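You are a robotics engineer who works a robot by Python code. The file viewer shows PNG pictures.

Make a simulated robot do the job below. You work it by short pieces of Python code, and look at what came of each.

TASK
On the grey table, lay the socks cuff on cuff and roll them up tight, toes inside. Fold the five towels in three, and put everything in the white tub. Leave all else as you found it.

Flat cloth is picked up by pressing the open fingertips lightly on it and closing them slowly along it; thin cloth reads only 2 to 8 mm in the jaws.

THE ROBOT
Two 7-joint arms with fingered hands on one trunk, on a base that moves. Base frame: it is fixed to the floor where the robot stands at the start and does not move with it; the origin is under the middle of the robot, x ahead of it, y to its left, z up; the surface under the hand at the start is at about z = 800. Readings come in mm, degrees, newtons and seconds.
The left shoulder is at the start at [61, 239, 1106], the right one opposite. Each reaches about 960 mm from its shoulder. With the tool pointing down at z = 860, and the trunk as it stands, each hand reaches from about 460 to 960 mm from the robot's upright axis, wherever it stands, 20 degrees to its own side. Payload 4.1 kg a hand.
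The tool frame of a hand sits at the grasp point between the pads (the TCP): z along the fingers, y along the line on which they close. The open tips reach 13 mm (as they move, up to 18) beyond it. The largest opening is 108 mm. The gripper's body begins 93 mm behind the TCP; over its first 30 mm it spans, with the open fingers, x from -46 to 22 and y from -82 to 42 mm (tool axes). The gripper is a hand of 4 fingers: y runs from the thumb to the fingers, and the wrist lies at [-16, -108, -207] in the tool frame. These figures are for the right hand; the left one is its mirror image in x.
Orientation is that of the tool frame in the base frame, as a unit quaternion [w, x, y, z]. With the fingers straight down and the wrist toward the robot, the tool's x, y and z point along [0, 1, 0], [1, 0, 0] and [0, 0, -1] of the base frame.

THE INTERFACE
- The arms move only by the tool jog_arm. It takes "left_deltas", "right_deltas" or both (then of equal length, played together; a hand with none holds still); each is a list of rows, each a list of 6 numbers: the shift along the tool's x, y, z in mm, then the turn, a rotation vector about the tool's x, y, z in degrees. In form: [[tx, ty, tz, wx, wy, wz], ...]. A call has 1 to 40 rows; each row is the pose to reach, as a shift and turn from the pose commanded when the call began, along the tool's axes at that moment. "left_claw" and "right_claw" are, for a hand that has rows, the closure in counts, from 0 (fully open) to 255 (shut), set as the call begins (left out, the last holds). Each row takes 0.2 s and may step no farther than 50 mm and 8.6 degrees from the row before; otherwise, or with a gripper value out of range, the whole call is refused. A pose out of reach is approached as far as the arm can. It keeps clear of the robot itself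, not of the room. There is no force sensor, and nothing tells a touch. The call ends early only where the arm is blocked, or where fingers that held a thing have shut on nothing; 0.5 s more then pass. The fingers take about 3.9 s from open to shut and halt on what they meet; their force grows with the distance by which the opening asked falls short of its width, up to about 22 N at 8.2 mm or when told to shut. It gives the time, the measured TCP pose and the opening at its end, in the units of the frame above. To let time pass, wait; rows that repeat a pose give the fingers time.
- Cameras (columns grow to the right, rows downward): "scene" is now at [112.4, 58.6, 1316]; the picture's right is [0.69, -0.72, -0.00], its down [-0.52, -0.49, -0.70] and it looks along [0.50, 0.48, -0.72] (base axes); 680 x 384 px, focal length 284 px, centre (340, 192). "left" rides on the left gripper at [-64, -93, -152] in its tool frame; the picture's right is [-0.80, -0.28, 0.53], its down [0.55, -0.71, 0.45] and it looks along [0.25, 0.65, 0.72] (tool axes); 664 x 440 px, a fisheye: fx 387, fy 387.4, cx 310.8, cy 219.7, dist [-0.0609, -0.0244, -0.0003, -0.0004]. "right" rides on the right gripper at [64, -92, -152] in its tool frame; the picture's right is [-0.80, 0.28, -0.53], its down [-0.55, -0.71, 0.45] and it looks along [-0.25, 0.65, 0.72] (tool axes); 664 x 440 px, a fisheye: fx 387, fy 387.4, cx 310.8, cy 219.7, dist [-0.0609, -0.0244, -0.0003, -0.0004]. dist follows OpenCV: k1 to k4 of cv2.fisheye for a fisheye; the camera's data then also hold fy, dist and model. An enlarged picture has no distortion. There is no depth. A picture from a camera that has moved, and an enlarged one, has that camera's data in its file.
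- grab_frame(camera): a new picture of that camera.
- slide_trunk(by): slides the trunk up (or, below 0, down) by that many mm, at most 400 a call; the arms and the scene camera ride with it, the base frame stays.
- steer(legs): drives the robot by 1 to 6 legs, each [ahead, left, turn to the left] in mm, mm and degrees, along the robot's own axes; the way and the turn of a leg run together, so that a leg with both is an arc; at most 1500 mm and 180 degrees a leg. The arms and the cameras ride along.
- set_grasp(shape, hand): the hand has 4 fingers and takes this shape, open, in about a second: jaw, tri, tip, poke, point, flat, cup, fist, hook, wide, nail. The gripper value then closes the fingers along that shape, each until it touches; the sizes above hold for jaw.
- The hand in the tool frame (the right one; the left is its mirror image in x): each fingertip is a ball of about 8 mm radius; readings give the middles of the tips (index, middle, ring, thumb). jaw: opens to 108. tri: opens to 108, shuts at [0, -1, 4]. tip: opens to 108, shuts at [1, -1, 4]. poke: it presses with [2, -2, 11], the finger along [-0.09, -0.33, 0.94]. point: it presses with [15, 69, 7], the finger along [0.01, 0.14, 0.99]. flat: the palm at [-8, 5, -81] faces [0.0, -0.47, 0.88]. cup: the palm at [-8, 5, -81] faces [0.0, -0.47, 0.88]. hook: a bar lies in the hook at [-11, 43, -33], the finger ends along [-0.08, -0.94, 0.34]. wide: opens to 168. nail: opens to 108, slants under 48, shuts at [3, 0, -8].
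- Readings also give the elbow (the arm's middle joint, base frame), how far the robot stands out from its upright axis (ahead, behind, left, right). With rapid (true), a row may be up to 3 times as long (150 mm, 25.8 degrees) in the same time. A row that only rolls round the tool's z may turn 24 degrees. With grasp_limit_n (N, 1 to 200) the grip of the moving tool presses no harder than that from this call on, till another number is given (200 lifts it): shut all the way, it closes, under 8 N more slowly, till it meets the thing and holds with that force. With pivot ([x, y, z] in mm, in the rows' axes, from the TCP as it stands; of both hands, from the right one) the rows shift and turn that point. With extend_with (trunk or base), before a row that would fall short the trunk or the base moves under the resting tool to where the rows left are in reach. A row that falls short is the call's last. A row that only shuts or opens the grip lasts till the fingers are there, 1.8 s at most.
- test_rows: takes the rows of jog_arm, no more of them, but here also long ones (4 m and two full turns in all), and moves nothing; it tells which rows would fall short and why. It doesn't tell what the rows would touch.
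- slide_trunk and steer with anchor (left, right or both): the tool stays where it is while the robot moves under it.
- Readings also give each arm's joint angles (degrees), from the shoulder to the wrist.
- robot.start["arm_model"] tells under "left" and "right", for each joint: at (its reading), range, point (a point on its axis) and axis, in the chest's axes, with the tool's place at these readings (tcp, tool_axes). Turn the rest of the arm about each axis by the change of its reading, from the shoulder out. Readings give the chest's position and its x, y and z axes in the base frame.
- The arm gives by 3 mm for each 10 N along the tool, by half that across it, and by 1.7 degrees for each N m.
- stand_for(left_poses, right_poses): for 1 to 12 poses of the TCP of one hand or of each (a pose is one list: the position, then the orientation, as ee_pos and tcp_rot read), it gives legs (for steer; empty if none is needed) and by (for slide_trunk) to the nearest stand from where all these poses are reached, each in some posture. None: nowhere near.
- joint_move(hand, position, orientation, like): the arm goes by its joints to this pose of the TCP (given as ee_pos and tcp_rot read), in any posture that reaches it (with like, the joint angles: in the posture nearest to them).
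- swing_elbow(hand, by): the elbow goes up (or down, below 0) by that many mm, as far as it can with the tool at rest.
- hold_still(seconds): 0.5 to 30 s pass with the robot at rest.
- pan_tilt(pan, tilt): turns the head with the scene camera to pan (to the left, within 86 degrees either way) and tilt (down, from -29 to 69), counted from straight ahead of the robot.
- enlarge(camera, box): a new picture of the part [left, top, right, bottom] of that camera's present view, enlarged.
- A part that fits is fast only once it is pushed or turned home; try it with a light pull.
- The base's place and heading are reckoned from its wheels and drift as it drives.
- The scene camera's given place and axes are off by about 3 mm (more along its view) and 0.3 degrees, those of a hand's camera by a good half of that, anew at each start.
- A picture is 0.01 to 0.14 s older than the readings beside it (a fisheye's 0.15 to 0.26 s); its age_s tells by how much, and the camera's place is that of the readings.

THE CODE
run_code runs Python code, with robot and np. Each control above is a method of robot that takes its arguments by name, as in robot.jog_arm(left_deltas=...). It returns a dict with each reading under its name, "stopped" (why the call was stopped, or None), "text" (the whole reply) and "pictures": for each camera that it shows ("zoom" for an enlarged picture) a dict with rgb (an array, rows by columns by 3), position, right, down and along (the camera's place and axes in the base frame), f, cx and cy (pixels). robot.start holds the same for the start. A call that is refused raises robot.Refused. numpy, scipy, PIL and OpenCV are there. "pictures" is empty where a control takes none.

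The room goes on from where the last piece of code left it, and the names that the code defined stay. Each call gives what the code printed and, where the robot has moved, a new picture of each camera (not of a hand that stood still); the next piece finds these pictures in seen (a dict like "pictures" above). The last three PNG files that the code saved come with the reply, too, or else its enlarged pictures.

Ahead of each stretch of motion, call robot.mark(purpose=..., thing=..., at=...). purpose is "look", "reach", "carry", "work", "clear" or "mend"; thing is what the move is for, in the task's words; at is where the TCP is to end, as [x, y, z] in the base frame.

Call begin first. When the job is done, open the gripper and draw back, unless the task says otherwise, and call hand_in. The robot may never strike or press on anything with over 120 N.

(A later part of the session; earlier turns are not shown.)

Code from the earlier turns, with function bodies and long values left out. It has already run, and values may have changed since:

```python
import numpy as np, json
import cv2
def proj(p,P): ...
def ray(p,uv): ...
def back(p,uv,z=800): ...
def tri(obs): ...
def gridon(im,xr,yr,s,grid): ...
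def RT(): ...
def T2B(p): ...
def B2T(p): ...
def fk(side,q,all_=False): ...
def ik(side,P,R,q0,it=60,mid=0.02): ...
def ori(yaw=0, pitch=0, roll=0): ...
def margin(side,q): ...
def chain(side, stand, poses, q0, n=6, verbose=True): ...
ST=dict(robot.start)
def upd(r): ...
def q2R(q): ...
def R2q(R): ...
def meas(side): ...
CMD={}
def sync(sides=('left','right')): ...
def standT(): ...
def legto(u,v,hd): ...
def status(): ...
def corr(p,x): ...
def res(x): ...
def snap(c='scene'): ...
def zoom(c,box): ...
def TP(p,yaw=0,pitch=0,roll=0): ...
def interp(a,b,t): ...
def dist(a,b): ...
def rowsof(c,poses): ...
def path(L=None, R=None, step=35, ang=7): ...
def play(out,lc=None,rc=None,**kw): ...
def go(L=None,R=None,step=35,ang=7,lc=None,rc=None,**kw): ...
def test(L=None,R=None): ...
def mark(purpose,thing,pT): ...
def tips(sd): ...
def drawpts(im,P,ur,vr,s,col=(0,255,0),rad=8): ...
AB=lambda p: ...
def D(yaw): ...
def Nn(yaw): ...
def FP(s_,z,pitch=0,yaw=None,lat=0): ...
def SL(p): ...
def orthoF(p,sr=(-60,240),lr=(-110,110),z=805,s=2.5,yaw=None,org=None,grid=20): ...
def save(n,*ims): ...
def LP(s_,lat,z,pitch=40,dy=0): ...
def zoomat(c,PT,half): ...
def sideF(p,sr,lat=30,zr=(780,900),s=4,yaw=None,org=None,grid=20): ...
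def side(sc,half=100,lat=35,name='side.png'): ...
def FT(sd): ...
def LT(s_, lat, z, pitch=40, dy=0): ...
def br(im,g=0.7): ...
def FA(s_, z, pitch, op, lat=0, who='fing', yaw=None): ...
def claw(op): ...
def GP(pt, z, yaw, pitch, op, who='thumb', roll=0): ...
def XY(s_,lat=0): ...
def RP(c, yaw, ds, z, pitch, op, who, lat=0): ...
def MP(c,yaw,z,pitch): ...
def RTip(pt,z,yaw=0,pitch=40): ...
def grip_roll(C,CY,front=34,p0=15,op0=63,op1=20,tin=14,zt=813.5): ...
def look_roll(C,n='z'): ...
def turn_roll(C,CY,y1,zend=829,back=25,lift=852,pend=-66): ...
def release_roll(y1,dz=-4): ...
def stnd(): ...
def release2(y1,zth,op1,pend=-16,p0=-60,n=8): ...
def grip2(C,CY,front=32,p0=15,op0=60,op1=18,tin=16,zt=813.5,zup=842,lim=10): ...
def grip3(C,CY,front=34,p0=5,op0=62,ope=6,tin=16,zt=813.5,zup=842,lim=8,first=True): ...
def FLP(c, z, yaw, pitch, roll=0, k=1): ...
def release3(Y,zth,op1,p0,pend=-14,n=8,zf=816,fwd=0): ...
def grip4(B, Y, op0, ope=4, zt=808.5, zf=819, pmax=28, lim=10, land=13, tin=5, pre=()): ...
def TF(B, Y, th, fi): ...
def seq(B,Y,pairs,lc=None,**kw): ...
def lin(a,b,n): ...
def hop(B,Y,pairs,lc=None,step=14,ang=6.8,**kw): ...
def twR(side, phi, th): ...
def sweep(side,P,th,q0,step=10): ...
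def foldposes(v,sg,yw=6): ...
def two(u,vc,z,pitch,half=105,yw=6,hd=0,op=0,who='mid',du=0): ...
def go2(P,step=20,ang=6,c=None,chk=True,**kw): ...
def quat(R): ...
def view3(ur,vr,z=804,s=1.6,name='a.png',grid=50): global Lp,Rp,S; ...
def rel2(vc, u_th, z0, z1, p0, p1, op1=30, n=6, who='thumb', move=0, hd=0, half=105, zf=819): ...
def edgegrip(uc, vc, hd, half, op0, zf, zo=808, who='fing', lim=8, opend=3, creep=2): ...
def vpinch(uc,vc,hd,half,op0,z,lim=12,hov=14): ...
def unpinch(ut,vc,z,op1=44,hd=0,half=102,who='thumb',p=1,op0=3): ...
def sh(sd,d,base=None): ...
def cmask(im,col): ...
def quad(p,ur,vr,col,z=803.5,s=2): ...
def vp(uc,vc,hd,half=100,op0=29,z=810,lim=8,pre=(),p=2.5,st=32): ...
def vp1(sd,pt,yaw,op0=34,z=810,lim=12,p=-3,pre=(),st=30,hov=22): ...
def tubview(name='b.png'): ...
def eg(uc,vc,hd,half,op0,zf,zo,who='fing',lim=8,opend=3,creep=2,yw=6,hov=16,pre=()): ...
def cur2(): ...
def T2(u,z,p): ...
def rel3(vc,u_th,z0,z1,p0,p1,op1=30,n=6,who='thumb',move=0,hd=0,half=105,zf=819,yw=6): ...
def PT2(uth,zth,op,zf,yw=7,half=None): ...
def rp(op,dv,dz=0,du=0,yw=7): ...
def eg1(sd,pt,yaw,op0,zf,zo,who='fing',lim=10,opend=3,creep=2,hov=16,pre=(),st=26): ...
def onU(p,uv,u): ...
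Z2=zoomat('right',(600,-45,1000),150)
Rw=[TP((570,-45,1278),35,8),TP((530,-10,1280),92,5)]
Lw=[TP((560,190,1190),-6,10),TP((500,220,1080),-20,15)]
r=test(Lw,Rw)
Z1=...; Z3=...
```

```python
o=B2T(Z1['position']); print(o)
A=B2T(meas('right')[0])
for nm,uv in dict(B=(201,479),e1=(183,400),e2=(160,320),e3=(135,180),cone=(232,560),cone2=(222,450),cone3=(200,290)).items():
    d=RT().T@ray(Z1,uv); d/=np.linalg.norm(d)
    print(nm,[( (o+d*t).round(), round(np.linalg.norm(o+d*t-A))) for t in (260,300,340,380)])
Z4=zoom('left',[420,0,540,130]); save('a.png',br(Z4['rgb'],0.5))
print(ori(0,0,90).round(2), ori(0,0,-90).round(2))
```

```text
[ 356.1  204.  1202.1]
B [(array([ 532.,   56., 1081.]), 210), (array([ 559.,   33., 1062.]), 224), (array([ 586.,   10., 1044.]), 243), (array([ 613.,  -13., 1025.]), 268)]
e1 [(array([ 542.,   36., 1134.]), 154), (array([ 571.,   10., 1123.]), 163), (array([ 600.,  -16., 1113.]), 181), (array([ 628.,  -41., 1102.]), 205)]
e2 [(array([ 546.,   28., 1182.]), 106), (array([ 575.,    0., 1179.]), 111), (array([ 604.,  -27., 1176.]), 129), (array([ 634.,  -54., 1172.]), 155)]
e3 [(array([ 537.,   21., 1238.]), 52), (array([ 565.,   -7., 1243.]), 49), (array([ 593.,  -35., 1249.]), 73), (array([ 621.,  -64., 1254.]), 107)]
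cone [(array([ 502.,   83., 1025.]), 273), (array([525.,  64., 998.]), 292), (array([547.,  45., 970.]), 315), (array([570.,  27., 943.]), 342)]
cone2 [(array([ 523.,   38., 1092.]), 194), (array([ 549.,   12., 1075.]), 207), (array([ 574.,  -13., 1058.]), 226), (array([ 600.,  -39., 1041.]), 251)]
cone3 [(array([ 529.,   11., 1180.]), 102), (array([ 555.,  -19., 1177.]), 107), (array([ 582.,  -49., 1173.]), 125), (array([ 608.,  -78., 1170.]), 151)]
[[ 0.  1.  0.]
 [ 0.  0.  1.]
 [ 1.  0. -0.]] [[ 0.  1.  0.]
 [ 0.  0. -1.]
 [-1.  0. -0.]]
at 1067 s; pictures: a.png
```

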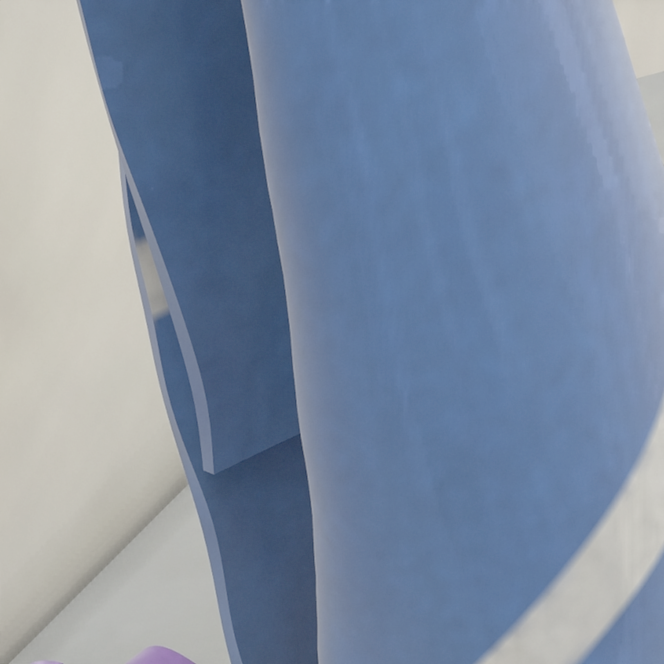

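```python
mark('mend','blue towel',(575,130,985))
Lw=[TP((540,200,1030),-8,6,-40),TP((575,130,985),0,0,-75)]
r=test(Lw,None)
if 'every row is in reach' in r['text']:
    go(L=Lw,step=25,ang=7.5); status()
    Z5=zoomat('left',(560,10,950),150); Z6=snap('left')
    save('a.png',br(Z5['rgb'],0.55),br(Z6['rgb'],0.7))
```

```text
every row is in reach
left fingertips at the last pose, as now bent (base frame): [[548.0, 285.0, 992.0], [546.0, 291.0, 974.0], [544.0, 298.0, 958.0], [488.0, 273.0, 981.0]]
t 1069.8 stand [-228.5   15.7   -0.6] chest z 1232.0 out [870.0, 290.0, 450.0, 310.0]
left [575.4 130.  984.2] yaw 1 pitch -1 open 43.8 cmd-err [ 0.4  0.  -0.8] q [ 39.  26. -13.  76.  84. -46.  33.] elb [123. 382. 991.]
right [ 533.2   -8.5 1280.8] yaw 92 pitch 5 open 0.0 cmd-err [3.2 1.5 0.8] q [102.  23. -38.  31. 103. -97. -53.] elb [ 230. -204. 1365.]
at 1070 s; pictures: scene, left, a.png
```

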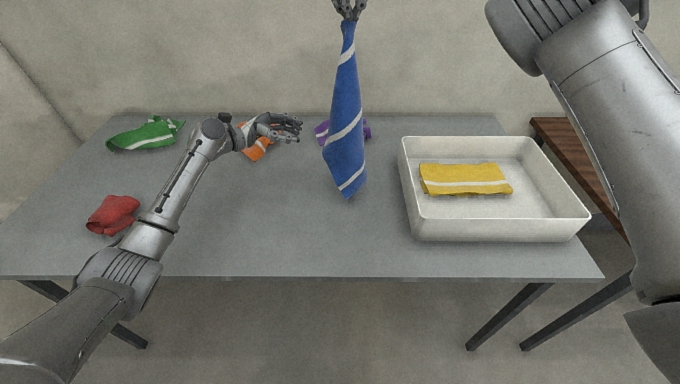

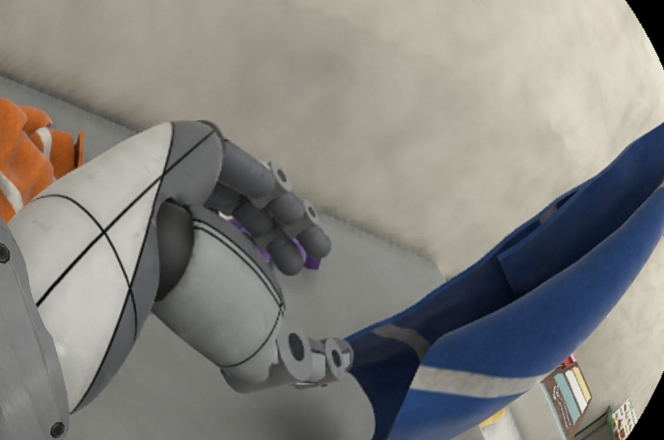

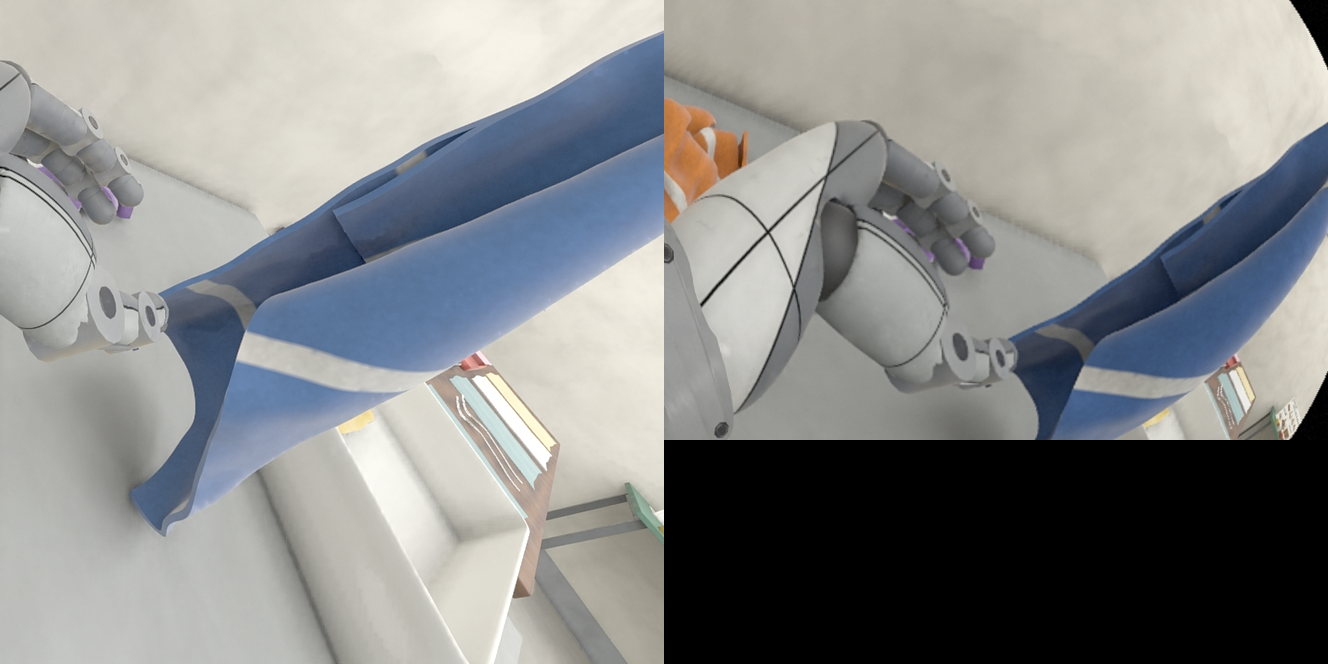

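```python
def T3(*obs):
    X,e=tri(list(obs)); return B2T(X).round(1),np.round(e,1)
print('B',T3((Z4,(210,472)),(Z5,(333,211))))
print('stripe2 on long edge',T3((Z4,(137,265)),(Z5,(405,163))))
print('stripe3 on long edge',T3((Z1,(213,555)),(Z5,(195,283))))
print('cone stripe',T3((Z1,(238,562)),(Z5,(243,345))))
print('D',T3((Z1,(365,636)),(Z5,(131,497))),T3((Z1,(365,636)),(Z5,(165,535))))
# point along B's lower edge
for uv in [(364,262)]:
    for uv4 in [(300,435),(260,452)]: print(T3((Z4,uv4),(Z5,uv)))
Z7=zoomat('left',(575,20,1050),55); save('a.png',br(Z7['rgb'],0.5))
o=B2T(Z1['position']); 
for uv in [(238,592),(222,590)]:
    d=RT().T@ray(Z1,uv); d/=np.linalg.norm(d); print([( (o+d*t).round(), round(np.linalg.norm(o+d*t-A))) for t in (380,410,440,470)])
```

```text
B (array([ 577.6,   18.9, 1049. ]), array([0.2, 0.2]))
stripe2 on long edge (array([ 582.4,    9.8, 1095.7]), array([3.1, 3.1]))
stripe3 on long edge (array([585.3,  34.2, 953.3]), array([1.2, 1.2]))
cone stripe (array([534.3,  50.1, 974.8]), array([1.8, 1.8]))
D (array([494.5, -47.6, 750.2]), array([4.6, 4.6])) (array([468.7,  -3.3, 825.7]), array([0.8, 0.8]))
(array([ 551.1,   13.3, 1049. ]), array([6.6, 6.6]))
(array([ 549.1,   25.2, 1052.7]), array([8.6, 8.6]))
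[(array([554.,  49., 917.]), 369), (array([569.,  37., 894.]), 391), (array([585.,  24., 872.]), 413), (array([600.,  12., 849.]), 437)]
[(array([567.,  57., 922.]), 366), (array([584.,  45., 900.]), 387), (array([600.,  33., 878.]), 410), (array([617.,  22., 856.]), 434)]
at 1071 s; pictures: a.png
```

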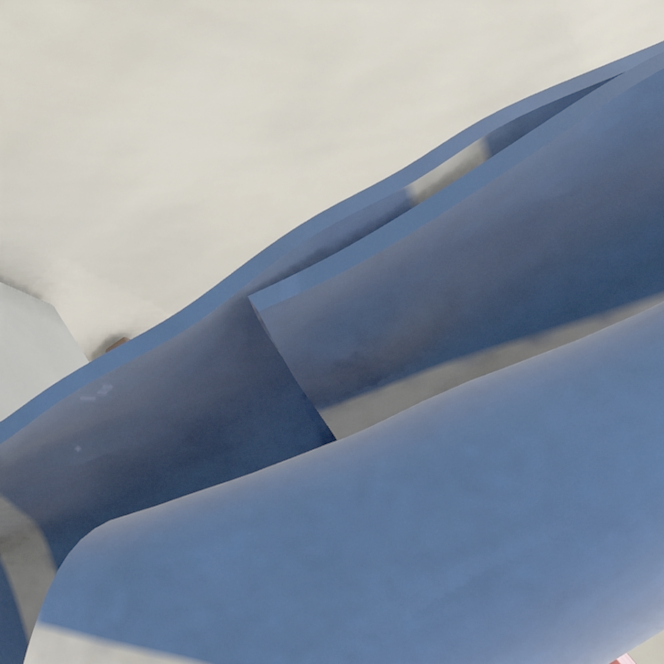

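```python
mark('mend','blue towel',(582,24,918))
Lw=[TP((588,95,925),0,0,-75)]
r=test(Lw,None)
if 'every row is in reach' in r['text']:
    go(L=Lw,step=22)
    Z8=zoomat('left',(575,35,915),70); save('a.png',br(Z8['rgb'],0.55))
    for P_ in [(572,38,893),(584,42,915),(585.3,34.2,953.3)]: print(proj(Z8,T2B(P_)[None]))
```

```text
every row is in reach
left fingertips at the last pose, as now bent (base frame): [[570.0, 255.0, 932.0], [568.0, 261.0, 914.0], [566.0, 268.0, 898.0], [510.0, 243.0, 921.0]]
[[216.8 329.4]]
[[248.  244.1]]
[[373.8 161.8]]
at 1073 s; pictures: scene, left, a.png
```

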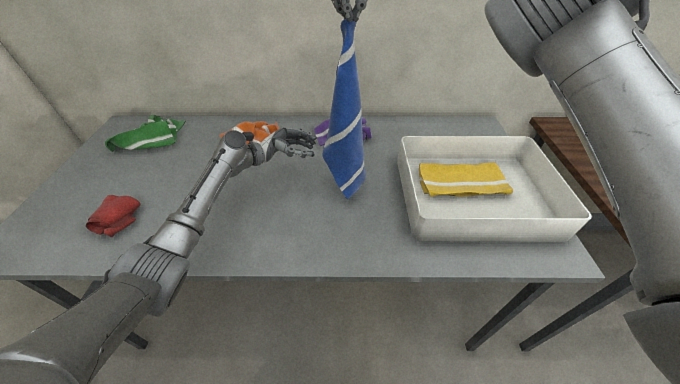

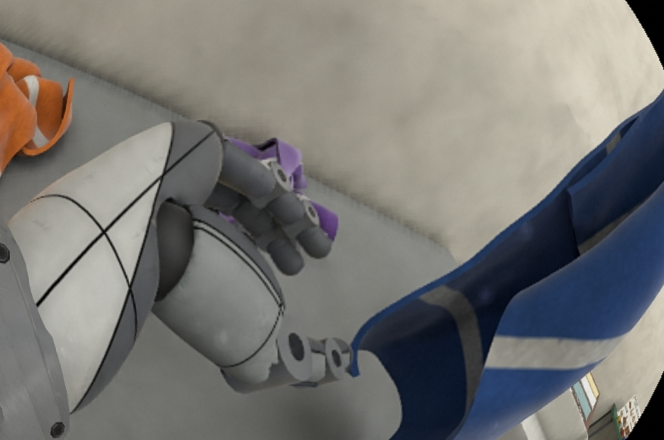

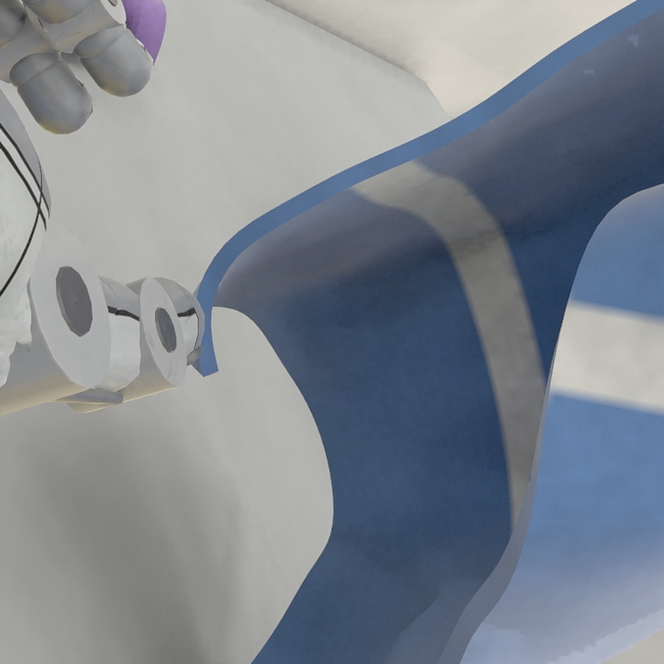

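```python
print('C',T3((Z1,(238,593)),(Z8,(210,374))))
print('s3',T3((Z1,(213,555)),(Z8,(385,175))),T3((Z5,(195,283)),(Z8,(385,175))))
for uv in [(218,258),(240,235),(290,203)]:
    best=min(((T3((Z1,q),(Z8,uv))[1][0],q,tuple(T3((Z1,q),(Z8,uv))[0])) for q in [(214,565),(215,572),(217,579),(220,585),(225,589),(231,592)]))
    print(uv,best)
```

```text
C (array([566.7,  37.4, 888.8]), array([4.5, 4.5]))
s3 (array([581.7,  36. , 955.9]), array([2., 2.])) (array([580.5,  39.1, 955.7]), array([1.7, 1.7]))
(218, 258) (np.float64(0.8), (220, 585), (np.float64(586.4), np.float64(42.3), np.float64(905.4)))
(240, 235) (np.float64(1.2), (217, 579), (np.float64(589.2), np.float64(40.2), np.float64(913.5)))
(290, 203) (np.float64(0.2), (215, 572), (np.float64(586.3), np.float64(41.3), np.float64(930.9)))
at 1073 s; pictures: none, as the robot has not moved
```

```python
go(L=[TP((590,50,922),0,0,-75),TP((590,22,918),0,0,-75)],step=[16,10])
play({'left':[CMD['left']]*10},lc=255,grasp_limit_n=12)
t=tips('left'); print(t,np.linalg.norm(t[0]-t[3]),np.linalg.norm(t[1]-t[3]))
a=zoom('left',[230,180,470,420]); save('a.png',br(a['rgb'],0.55))
```

```text
[[592.1  16.5 926.4]
 [594.5  20.6 906.3]
 [589.8  29.4 889.5]
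 [579.1  18.9 917.1]] 16.220357579288976 18.923530326025258
at 1080 s; pictures: scene, left, a.png
```

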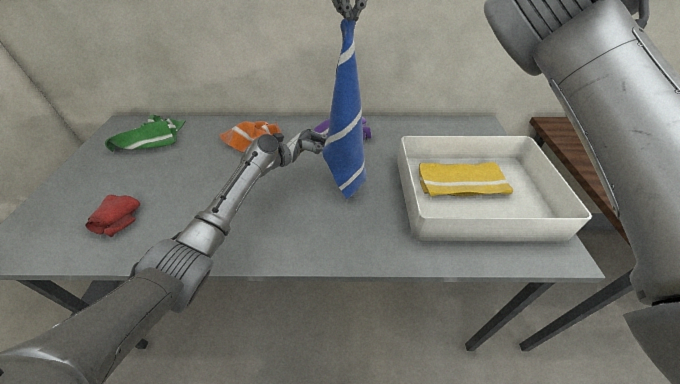

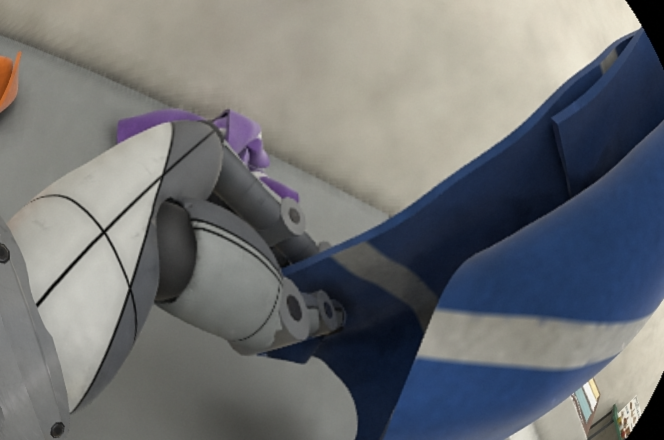

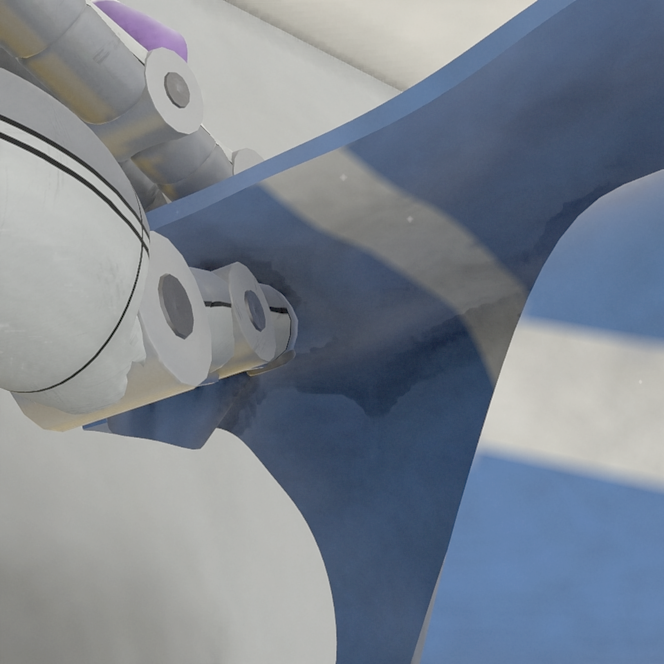

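```python
st=standT()
def rel(ur,vr,z): return (st[0]+ur,st[1]+vr,z)
Lw=[TP((625,25,975),-15,0,-55),TP((615,-20,1045),-45,3,-25),TP(rel(822,-90,1090),-75,5,0),TP(rel(822,0,1040),-78,15,0),TP(rel(822,150,830),-78,30,0)]
Rw=[TP((450,-30,1265),90,3),TP((320,-55,1185),86,0),TP(rel(458,-90,1090),80,0),TP(rel(458,0,1040),80,-3),TP(rel(458,150,832),80,-12)]
for l,r_ in zip(Lw,Rw): print(np.linalg.norm(l[0]-r_[0]).round())
r=test(Lw,Rw)
```

```text
343.0
328.0
364.0
364.0
364.0
left hand would fall short: row 2, 3, 5 (row 2: the arm is stretched; short by 50.0 mm and 25.0 degrees; the last pose is in reach with the trunk moved by -150.0 mm; with extend_with the robot looks for a place from which the rows are in reach)
left fingertips at the last pose, as now bent (base frame): [[518.0, 315.0, 827.0], [537.0, 323.0, 827.0], [550.0, 336.0, 830.0], [521.0, 329.0, 821.0]]
right fingertips at the last pose, as now bent (base frame): [[166.0, 221.0, 829.0], [184.0, 227.0, 827.0], [201.0, 226.0, 832.0], [174.0, 212.0, 832.0]]
at 1080 s; pictures: scene
```

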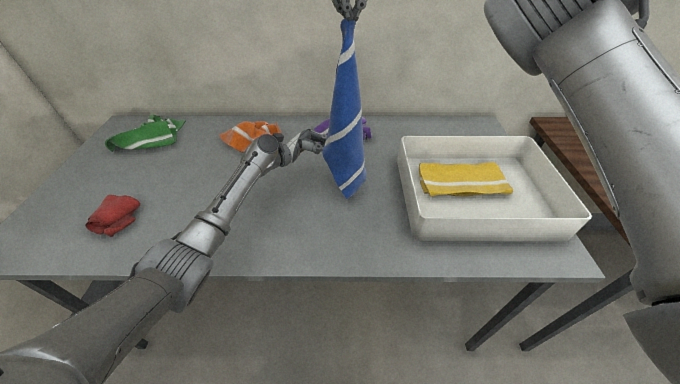

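```python
def tt(L=None,R=None):
    a={}
    if L is not None: a['left_deltas']=rowsof(CMD['left'],L)
    if R is not None: a['right_deltas']=rowsof(CMD['right'],R)
    t=robot.test_rows(**a)['text']; return ' | '.join(l[:230] for l in t.split('\n') if 'fingertips' not in l)
for ur,yw_ in ((780,-75),(760,-75),(790,-60),(810,-50)):
    Lw=[TP((585,50,985),-15,0,-50),TP(rel(ur,20,1050),yw_*0.6,3,-22),TP(rel(ur,-30,1090),yw_,5,0),TP(rel(ur,60,1040),yw_,15,0),TP(rel(ur,220,830),yw_,25,0)]
    print('L',ur,yw_,tt(Lw,None))
for ur,yw_ in ((430,80),(400,80),(400,60),(430,60)):
    Rw=[TP((450,-30,1265),90,3),TP((320,-75,1185),86,0),TP(rel(ur,-120,1090),yw_,0),TP(rel(ur,-30,1040),yw_,-3),TP(rel(ur,130,832),yw_,-10)]
    print('R',ur,yw_,tt(None,Rw))
```

```text
L 780 -75 every row is in reach
L 760 -75 every row is in reach
L 790 -60 every row is in reach
L 810 -50 every row is in reach
R 430 80 right hand would fall short: row 5 (row 5: the arm would meet the robot's body; short by 142.0 mm and 4.0 degrees; another posture of the arm reaches the last pose; with extend_with the robot looks for a place from which the rows 
R 400 80 right hand would fall short: row 5 (row 5: the arm would meet the robot's body; short by 152.0 mm and 5.0 degrees; another posture of the arm reaches the last pose; with extend_with the robot looks for a place from which the rows 
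R 400 60 right hand would fall short: row 3, 4, 5 (row 3: joint 3, 4, 5 at its end (1 is at the shoulder); short by 26.0 mm and 4.0 degrees; another posture of the arm reaches the last pose; with extend_with the robot looks for a place fro
R 430 60 right hand would fall short: row 5 (row 5: the arm would meet the robot's body; short by 205.0 mm and 6.0 degrees; another posture of the arm reaches the last pose; with extend_with the robot looks for a place from which the rows
at 1080 s; pictures: scene
```

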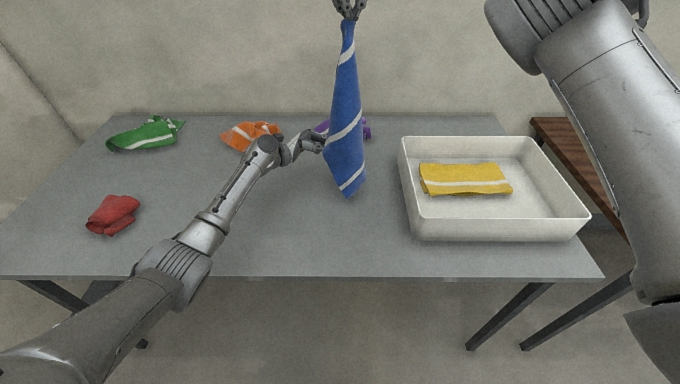

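```python
for ur,vr,yw_ in ((470,20,80),(470,20,55),(490,40,70),(450,-20,80),(450,-20,55),(430,-60,70)):
    Rw=[TP((450,-60,1265),90,3),TP((340,-140,1185),86,0),TP(rel(ur+20,vr-250,1090),yw_,0),TP(rel(ur+12,vr-160,1040),yw_,-3),TP(rel(ur,vr,832),yw_,-6)]
    print('R',ur,vr,yw_,tt(None,Rw)[:150])
for ur,vr,yw_ in ((800,-110,-50),(820,-90,-45),(810,-60,-55),(780,-110,-60),(830,-40,-45)):
    Lw=[TP((585,40,985),-15,0,-50),TP(rel(ur,vr+40,1050),yw_*0.6,3,-22),TP(rel(ur,vr,1090),yw_,5,0),TP(rel(ur-8,vr+90,1040),yw_,15,0),TP(rel(ur-20,vr+250,830),yw_-10,25,0)]
    print('L',ur,vr,yw_,tt(Lw,None)[:150])
```

```text
R 470 20 80 every row is in reach
R 470 20 55 every row is in reach
R 490 40 70 every row is in reach
R 450 -20 80 every row is in reach
R 450 -20 55 right hand would fall short: row 4, 5 (row 4: joint 4, 6 at its end (1 is at the shoulder); short by 35.0 mm and 1.0 degrees; another posture of the a
R 430 -60 70 every row is in reach
L 800 -110 -50 left hand would fall short: row 3 (row 3: the arm would meet the other arm; short by 23.0 mm and 11.0 degrees; another posture of the arm reaches the 
L 820 -90 -45 left hand would fall short: row 3 (row 3: the arm would meet the other arm; short by 20.0 mm and 10.0 degrees; another posture of the arm reaches the 
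L 810 -60 -55 every row is in reach
L 780 -110 -60 left hand would fall short: row 3 (row 3: the arm would meet the other arm; short by 18.0 mm and 10.0 degrees; another posture of the arm reaches the 
L 830 -40 -45 every row is in reach
at 1080 s; pictures: scene
```

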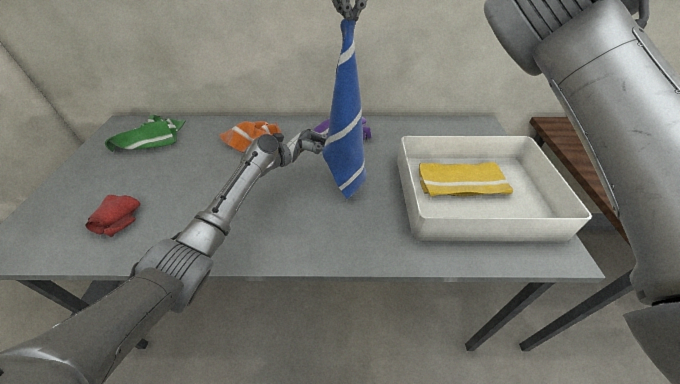

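```python
mark('mend','blue towel',(655,-10,1090))
upd(robot.steer(legs=[legto(-180,100,0)])); sync(); status()
st=standT()
Ls=[TP(rel(835,25,975),-12,0,-52),TP(rel(830,-20,1045),-30,3,-22),TP(rel(836,-100,1090),-45,5,0)]
Rs=[TP(rel(680,-90,1262),90,3),TP(rel(560,-180,1180),86,0),TP(rel(495,-225,1090),80,0)]
Le=[TP(rel(832,-75,1052),-47,8),TP(rel(822,-5,1025),-50,12),TP(rel(808,75,930),-55,20),TP(rel(794,150,828),-60,28)]
Re=[TP(rel(491,-200,1052),80,0),TP(rel(481,-130,1025),80,-2),TP(rel(467,-50,930),80,-5),TP(rel(453,25,830),80,-8)]
for l,r_ in zip(Ls+Le,Rs+Re): print(np.linalg.norm(l[0]-r_[0]).round(),end=' ')
print(tt(Ls+Le,Rs+Re))
```

```text
t 1082.0 stand [-179.2  100.2   -0.3] chest z 1231.1 out [870.0, 290.0, 370.0, 310.0]
left [637.9 116.5 917.8] yaw 1 pitch -1 open 0.0 cmd-err [0. 0. 0.] q [ 43.  15. -18.  64.  82. -37.  25.] elb [187. 392. 982.]
right [ 581.    84.3 1281.5] yaw 93 pitch 5 open 0.0 cmd-err [0. 0. 0.] q [103.  23. -38.  31. 103. -97. -53.] elb [ 280. -115. 1365.]
346.0 342.0 363.0 363.0 363.0 363.0 363.0 every row is in reach
at 1082 s; pictures: scene, right, left
```

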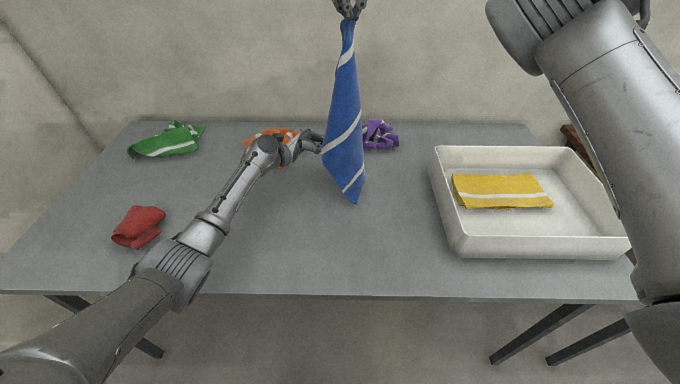

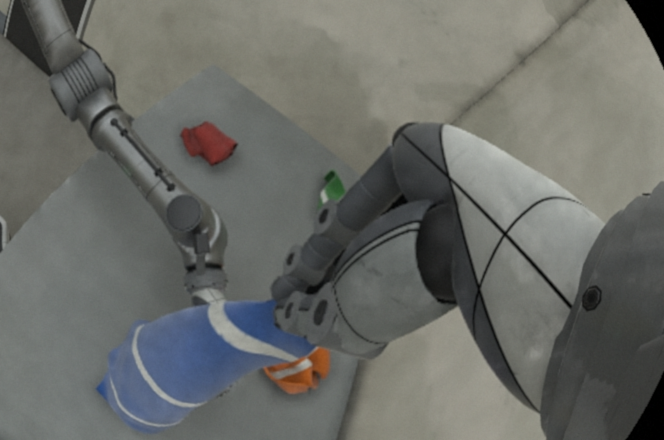

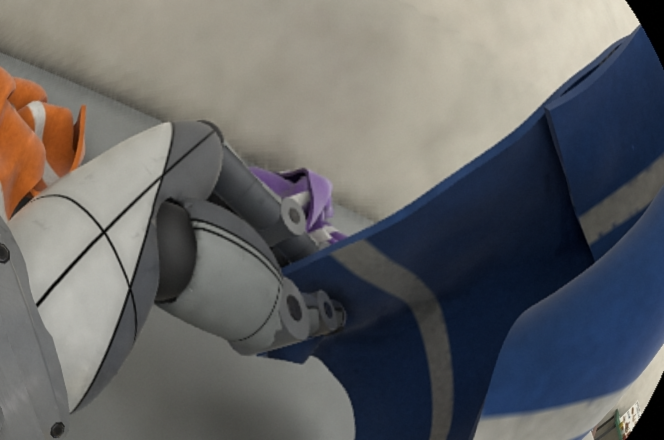

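```python
go(L=Ls,R=Rs,step=24,ang=6); status()
a=zoomat('scene',(490,-60,960),260); save('a.png',br(a['rgb']))
```

```text
t 1089.6 stand [-179.4  100.    -0.3] chest z 1232.2 out [890.0, 290.0, 310.0, 660.0]
left [ 657.8   -1.5 1089.5] yaw -45 pitch 5 open 0.0 cmd-err [ 1.  -1.6 -0.5] q [ 84.  11. -46.  50.  62. -63.   4.] elb [ 290.  278. 1213.]
right [ 312.7 -125.7 1087.9] yaw 80 pitch 0 open 0.0 cmd-err [-3.1 -0.9 -2.1] q [ 46.  75. -26. 132. 107. -71. -16.] elb [  80. -480. 1209.]
at 1090 s; pictures: scene, right, left, a.png
```

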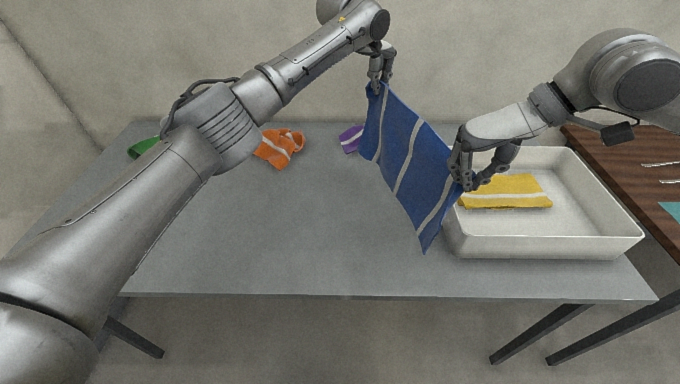

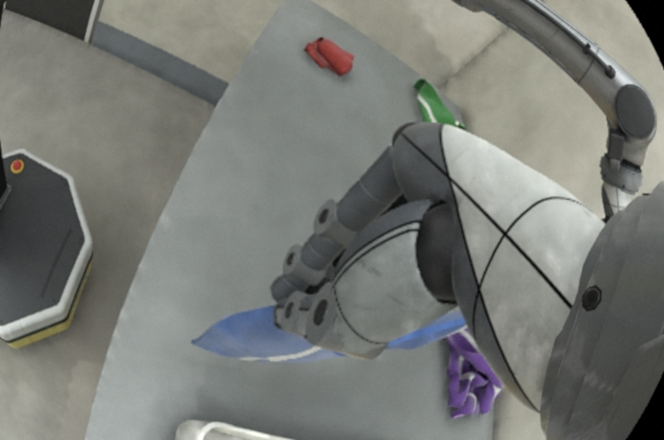

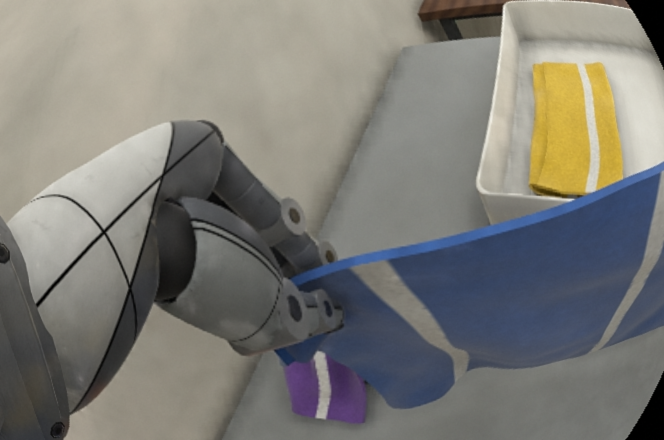

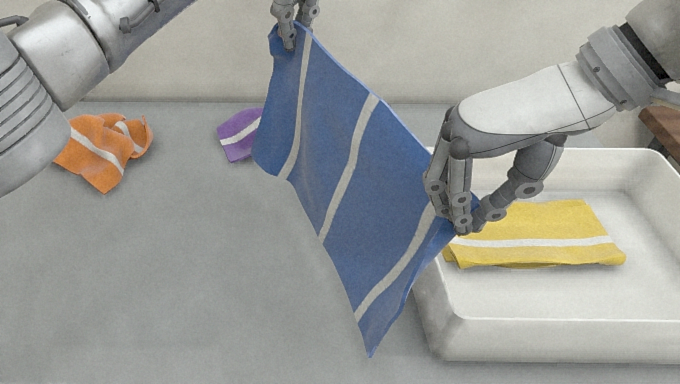

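```python
mark('mend','blue towel',(615,250,828))
go(L=Le,R=Re,step=[14,16,22,20],ang=6); status()
view3((230,760),(-160,320),z=804,s=1.0)
```

```text
t 1095.8 stand [-179.4  100.    -0.3] chest z 1231.2 out [840.0, 290.0, 450.0, 450.0]
left [615.2 249.8 827.8] yaw -60 pitch 28 open 0.0 cmd-err [ 0.4 -0.4 -0.2] q [ 45.  29. -27.  60.  96. -49. -61.] elb [ 192.  471. 1020.]
right [271.2 124.8 828.8] yaw 80 pitch -8 open 0.0 cmd-err [-2.6 -0.4 -1.2] q [ 43.  32. -66. 123.  48. -72.   9.] elb [ 173. -283. 1002.]
at 1096 s; pictures: scene, right, left, a.png
```

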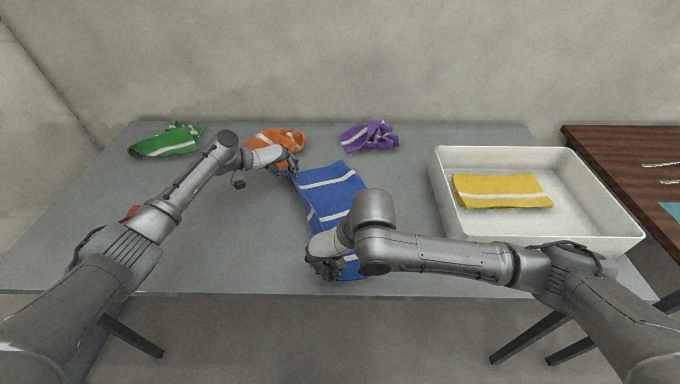

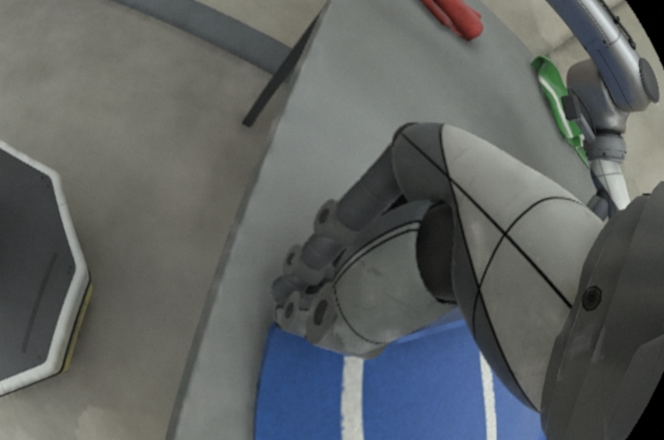

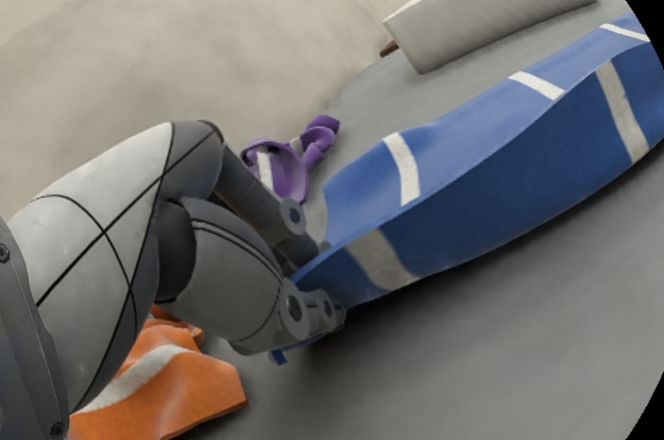

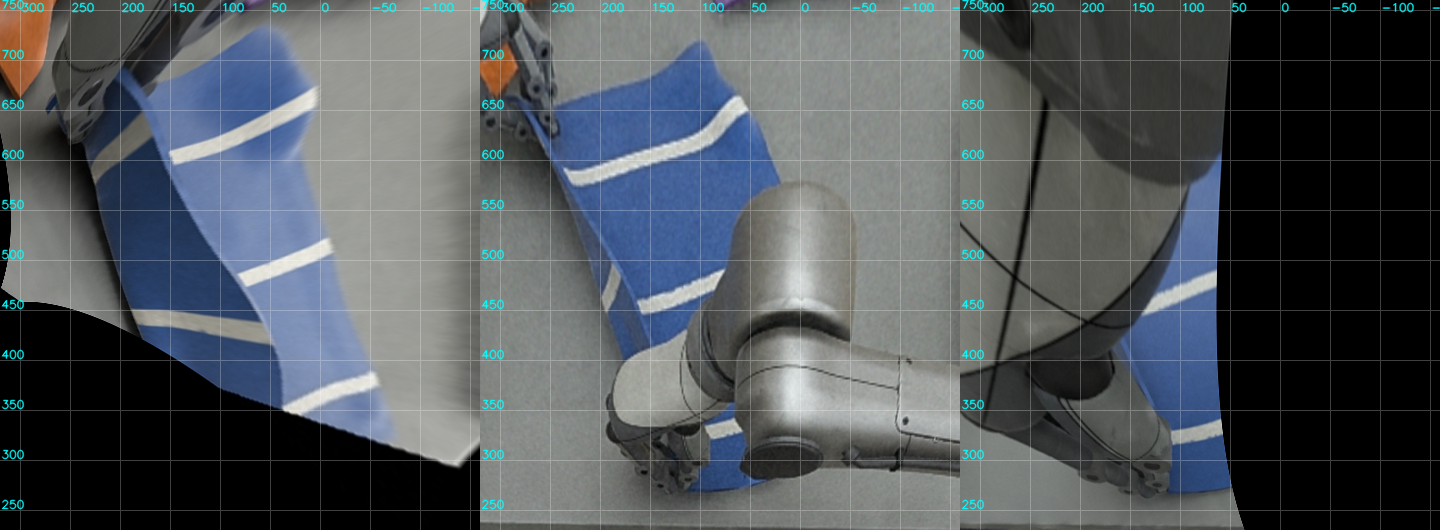

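```python
L1=TP(rel(786,168,820),-64,42); R1=TP(rel(451,42,820),80,-18)
if 'every' in tt([L1],[R1]): go(L=[L1],R=[R1],step=10,ang=6)
else: print(tt([L1],[R1]))
Lr=[TP(rel(786-i*0.5,168+3*i,820+1.6*i),-64,42-3*i) for i in range(1,7)]+[TP(rel(782,188,845),-62,20),TP(rel(775,185,875),-57,14)]
Rr=[TP(rel(451,42+1.0*i,820+1.2*i),80,-18+2*i) for i in range(1,7)]+[TP(rel(455,45,845),77,-4),TP(rel(462,35,875),70,0)]
play({'left':Lr,'right':Rr},lc=claw(36),rc=claw(36))
go(L=[TP(rel(720,230,930),-15,5)],R=[TP(rel(640,-110,960),25,3)],step=30,ang=7.5)
view3((230,760),(-160,320),z=804,s=1.0)
```

```text
at 1103 s; pictures: scene, right, left, a.png
```

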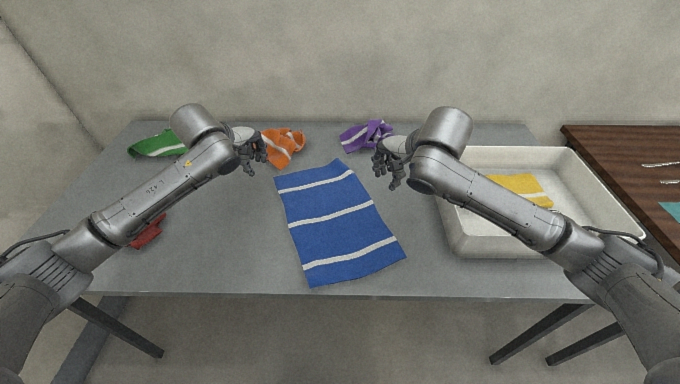

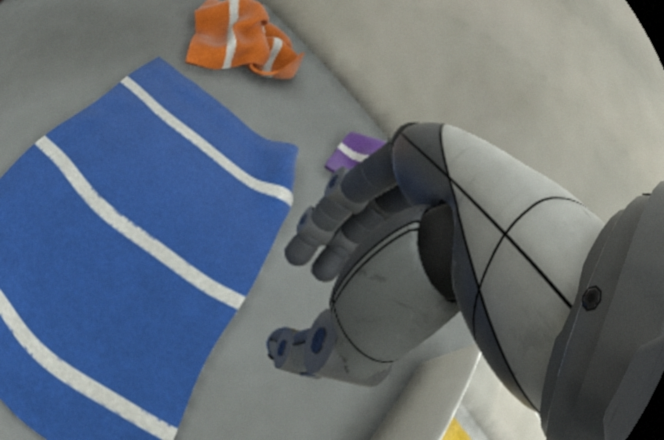

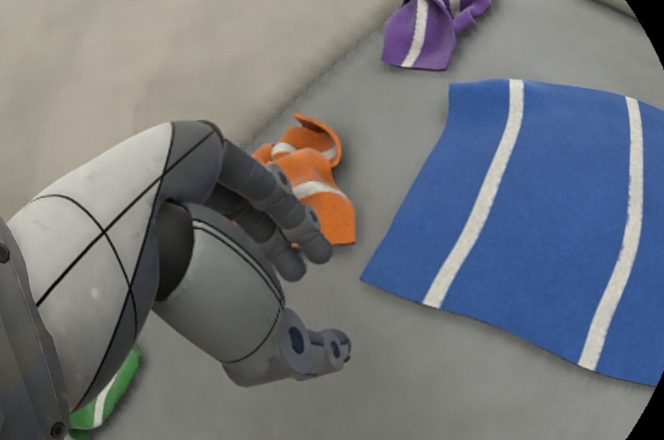

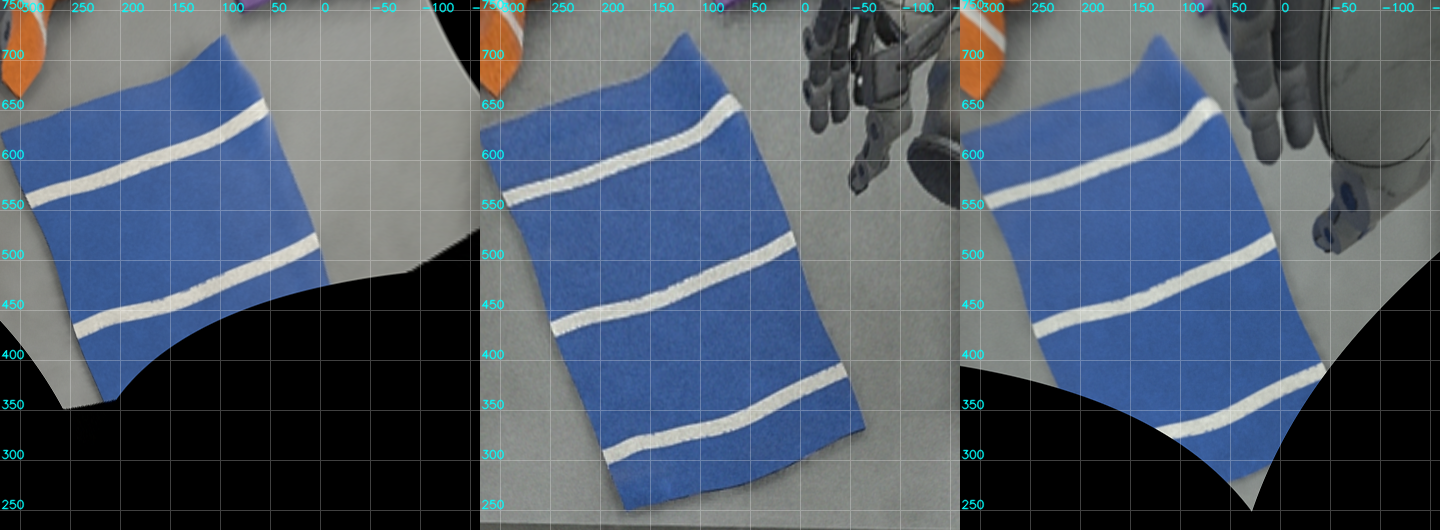

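```python
def gripcheck(name='b.png'):
    a=zoom('left',[250,220,450,400]); b=zoom('right',[214,220,414,400]); save(name,br(a['rgb'],0.6),br(b['rgb'],0.6))
    for sd in('left','right'):
        t=np.array(ST[sd+'_fingertips']); print(sd,'thumb-index %.1f thumb-middle %.1f'%(np.linalg.norm(t[0]-t[3]),np.linalg.norm(t[1]-t[3])))
mark('work','blue towel',(510,249,812))
vp(545,155,20,half=100,op0=36,z=809.5,lim=10,p=2)
gripcheck(); view3((380,760),(-40,340),z=804,s=1.2)
```

```text
down 36.3 35.9 [812.  812.8 811.6] [812.7 812.5 811.9]
shut 0.0 0.0 [812.  811.  810.1] [813.3 812.  812. ]
left thumb-index 18.0 thumb-middle 19.4
right thumb-index 18.8 thumb-middle 20.4
at 1110 s; pictures: scene, right, left, b.png, a.png
```

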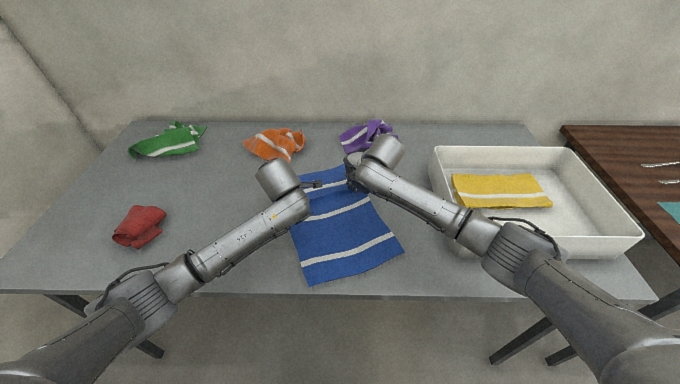

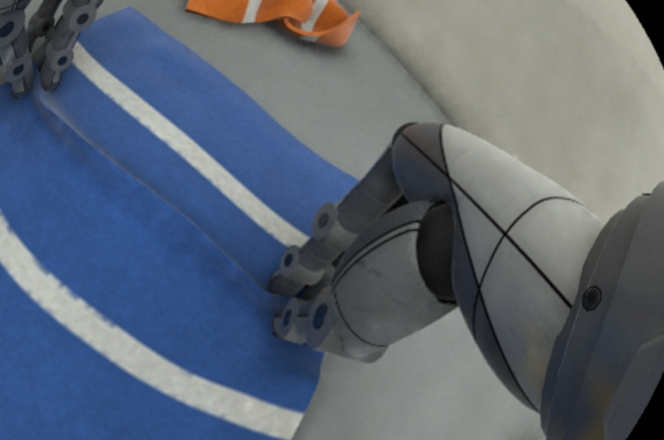

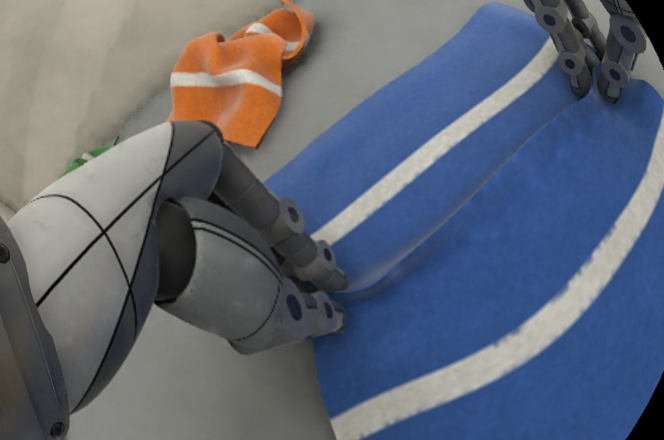

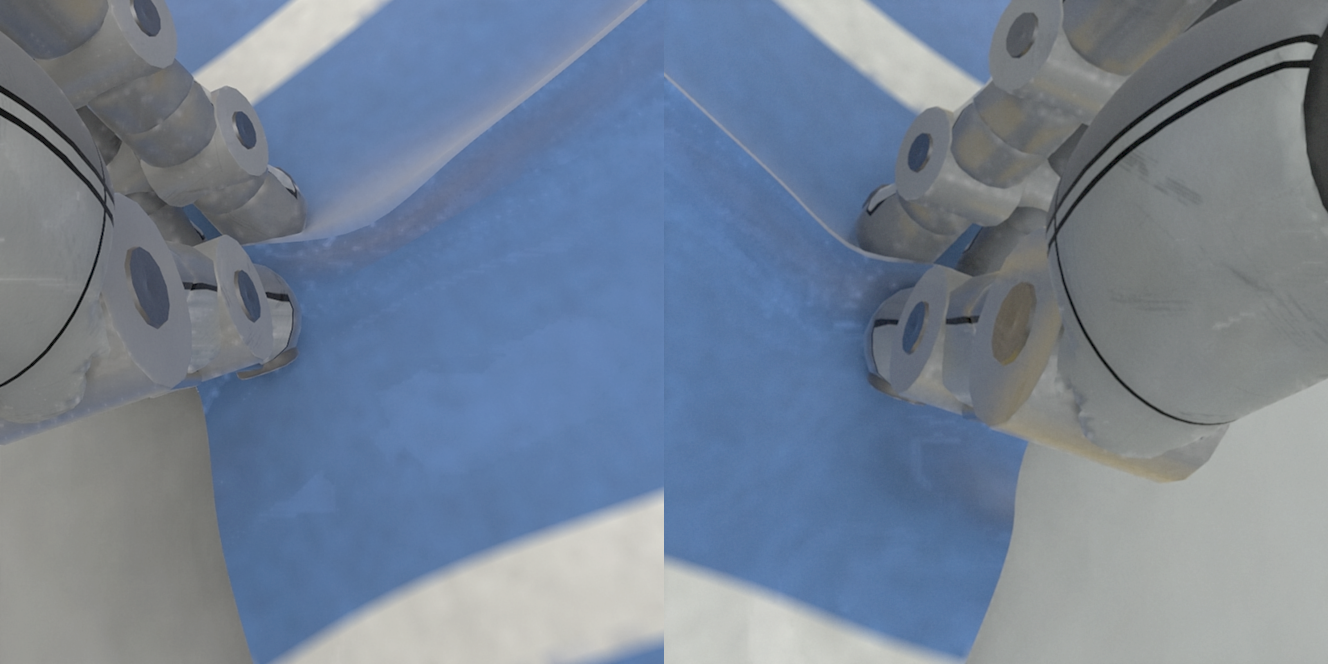

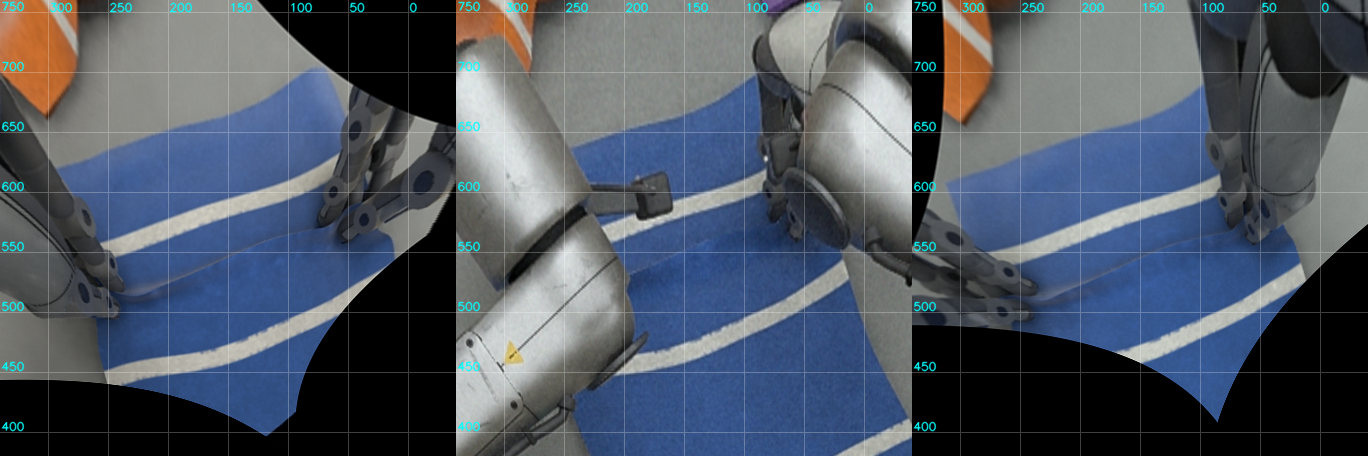

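```python
mark('work','blue towel',(645,200,1098))
hf=100.5; vc=100
W=[two(543,153,850,2.5,hd=19,half=100),two(530,130,960,3,hd=11,half=hf),two(590,108,1060,5,hd=2,half=hf),two(645,vc,1098,8,half=hf)]
go2(W,step=[15,28,28,22])
a=zoomat('scene',(645,vc,950),230); save('a.png',br(a['rgb']))
```

```text
at 1114 s; pictures: scene, right, left, a.png
```

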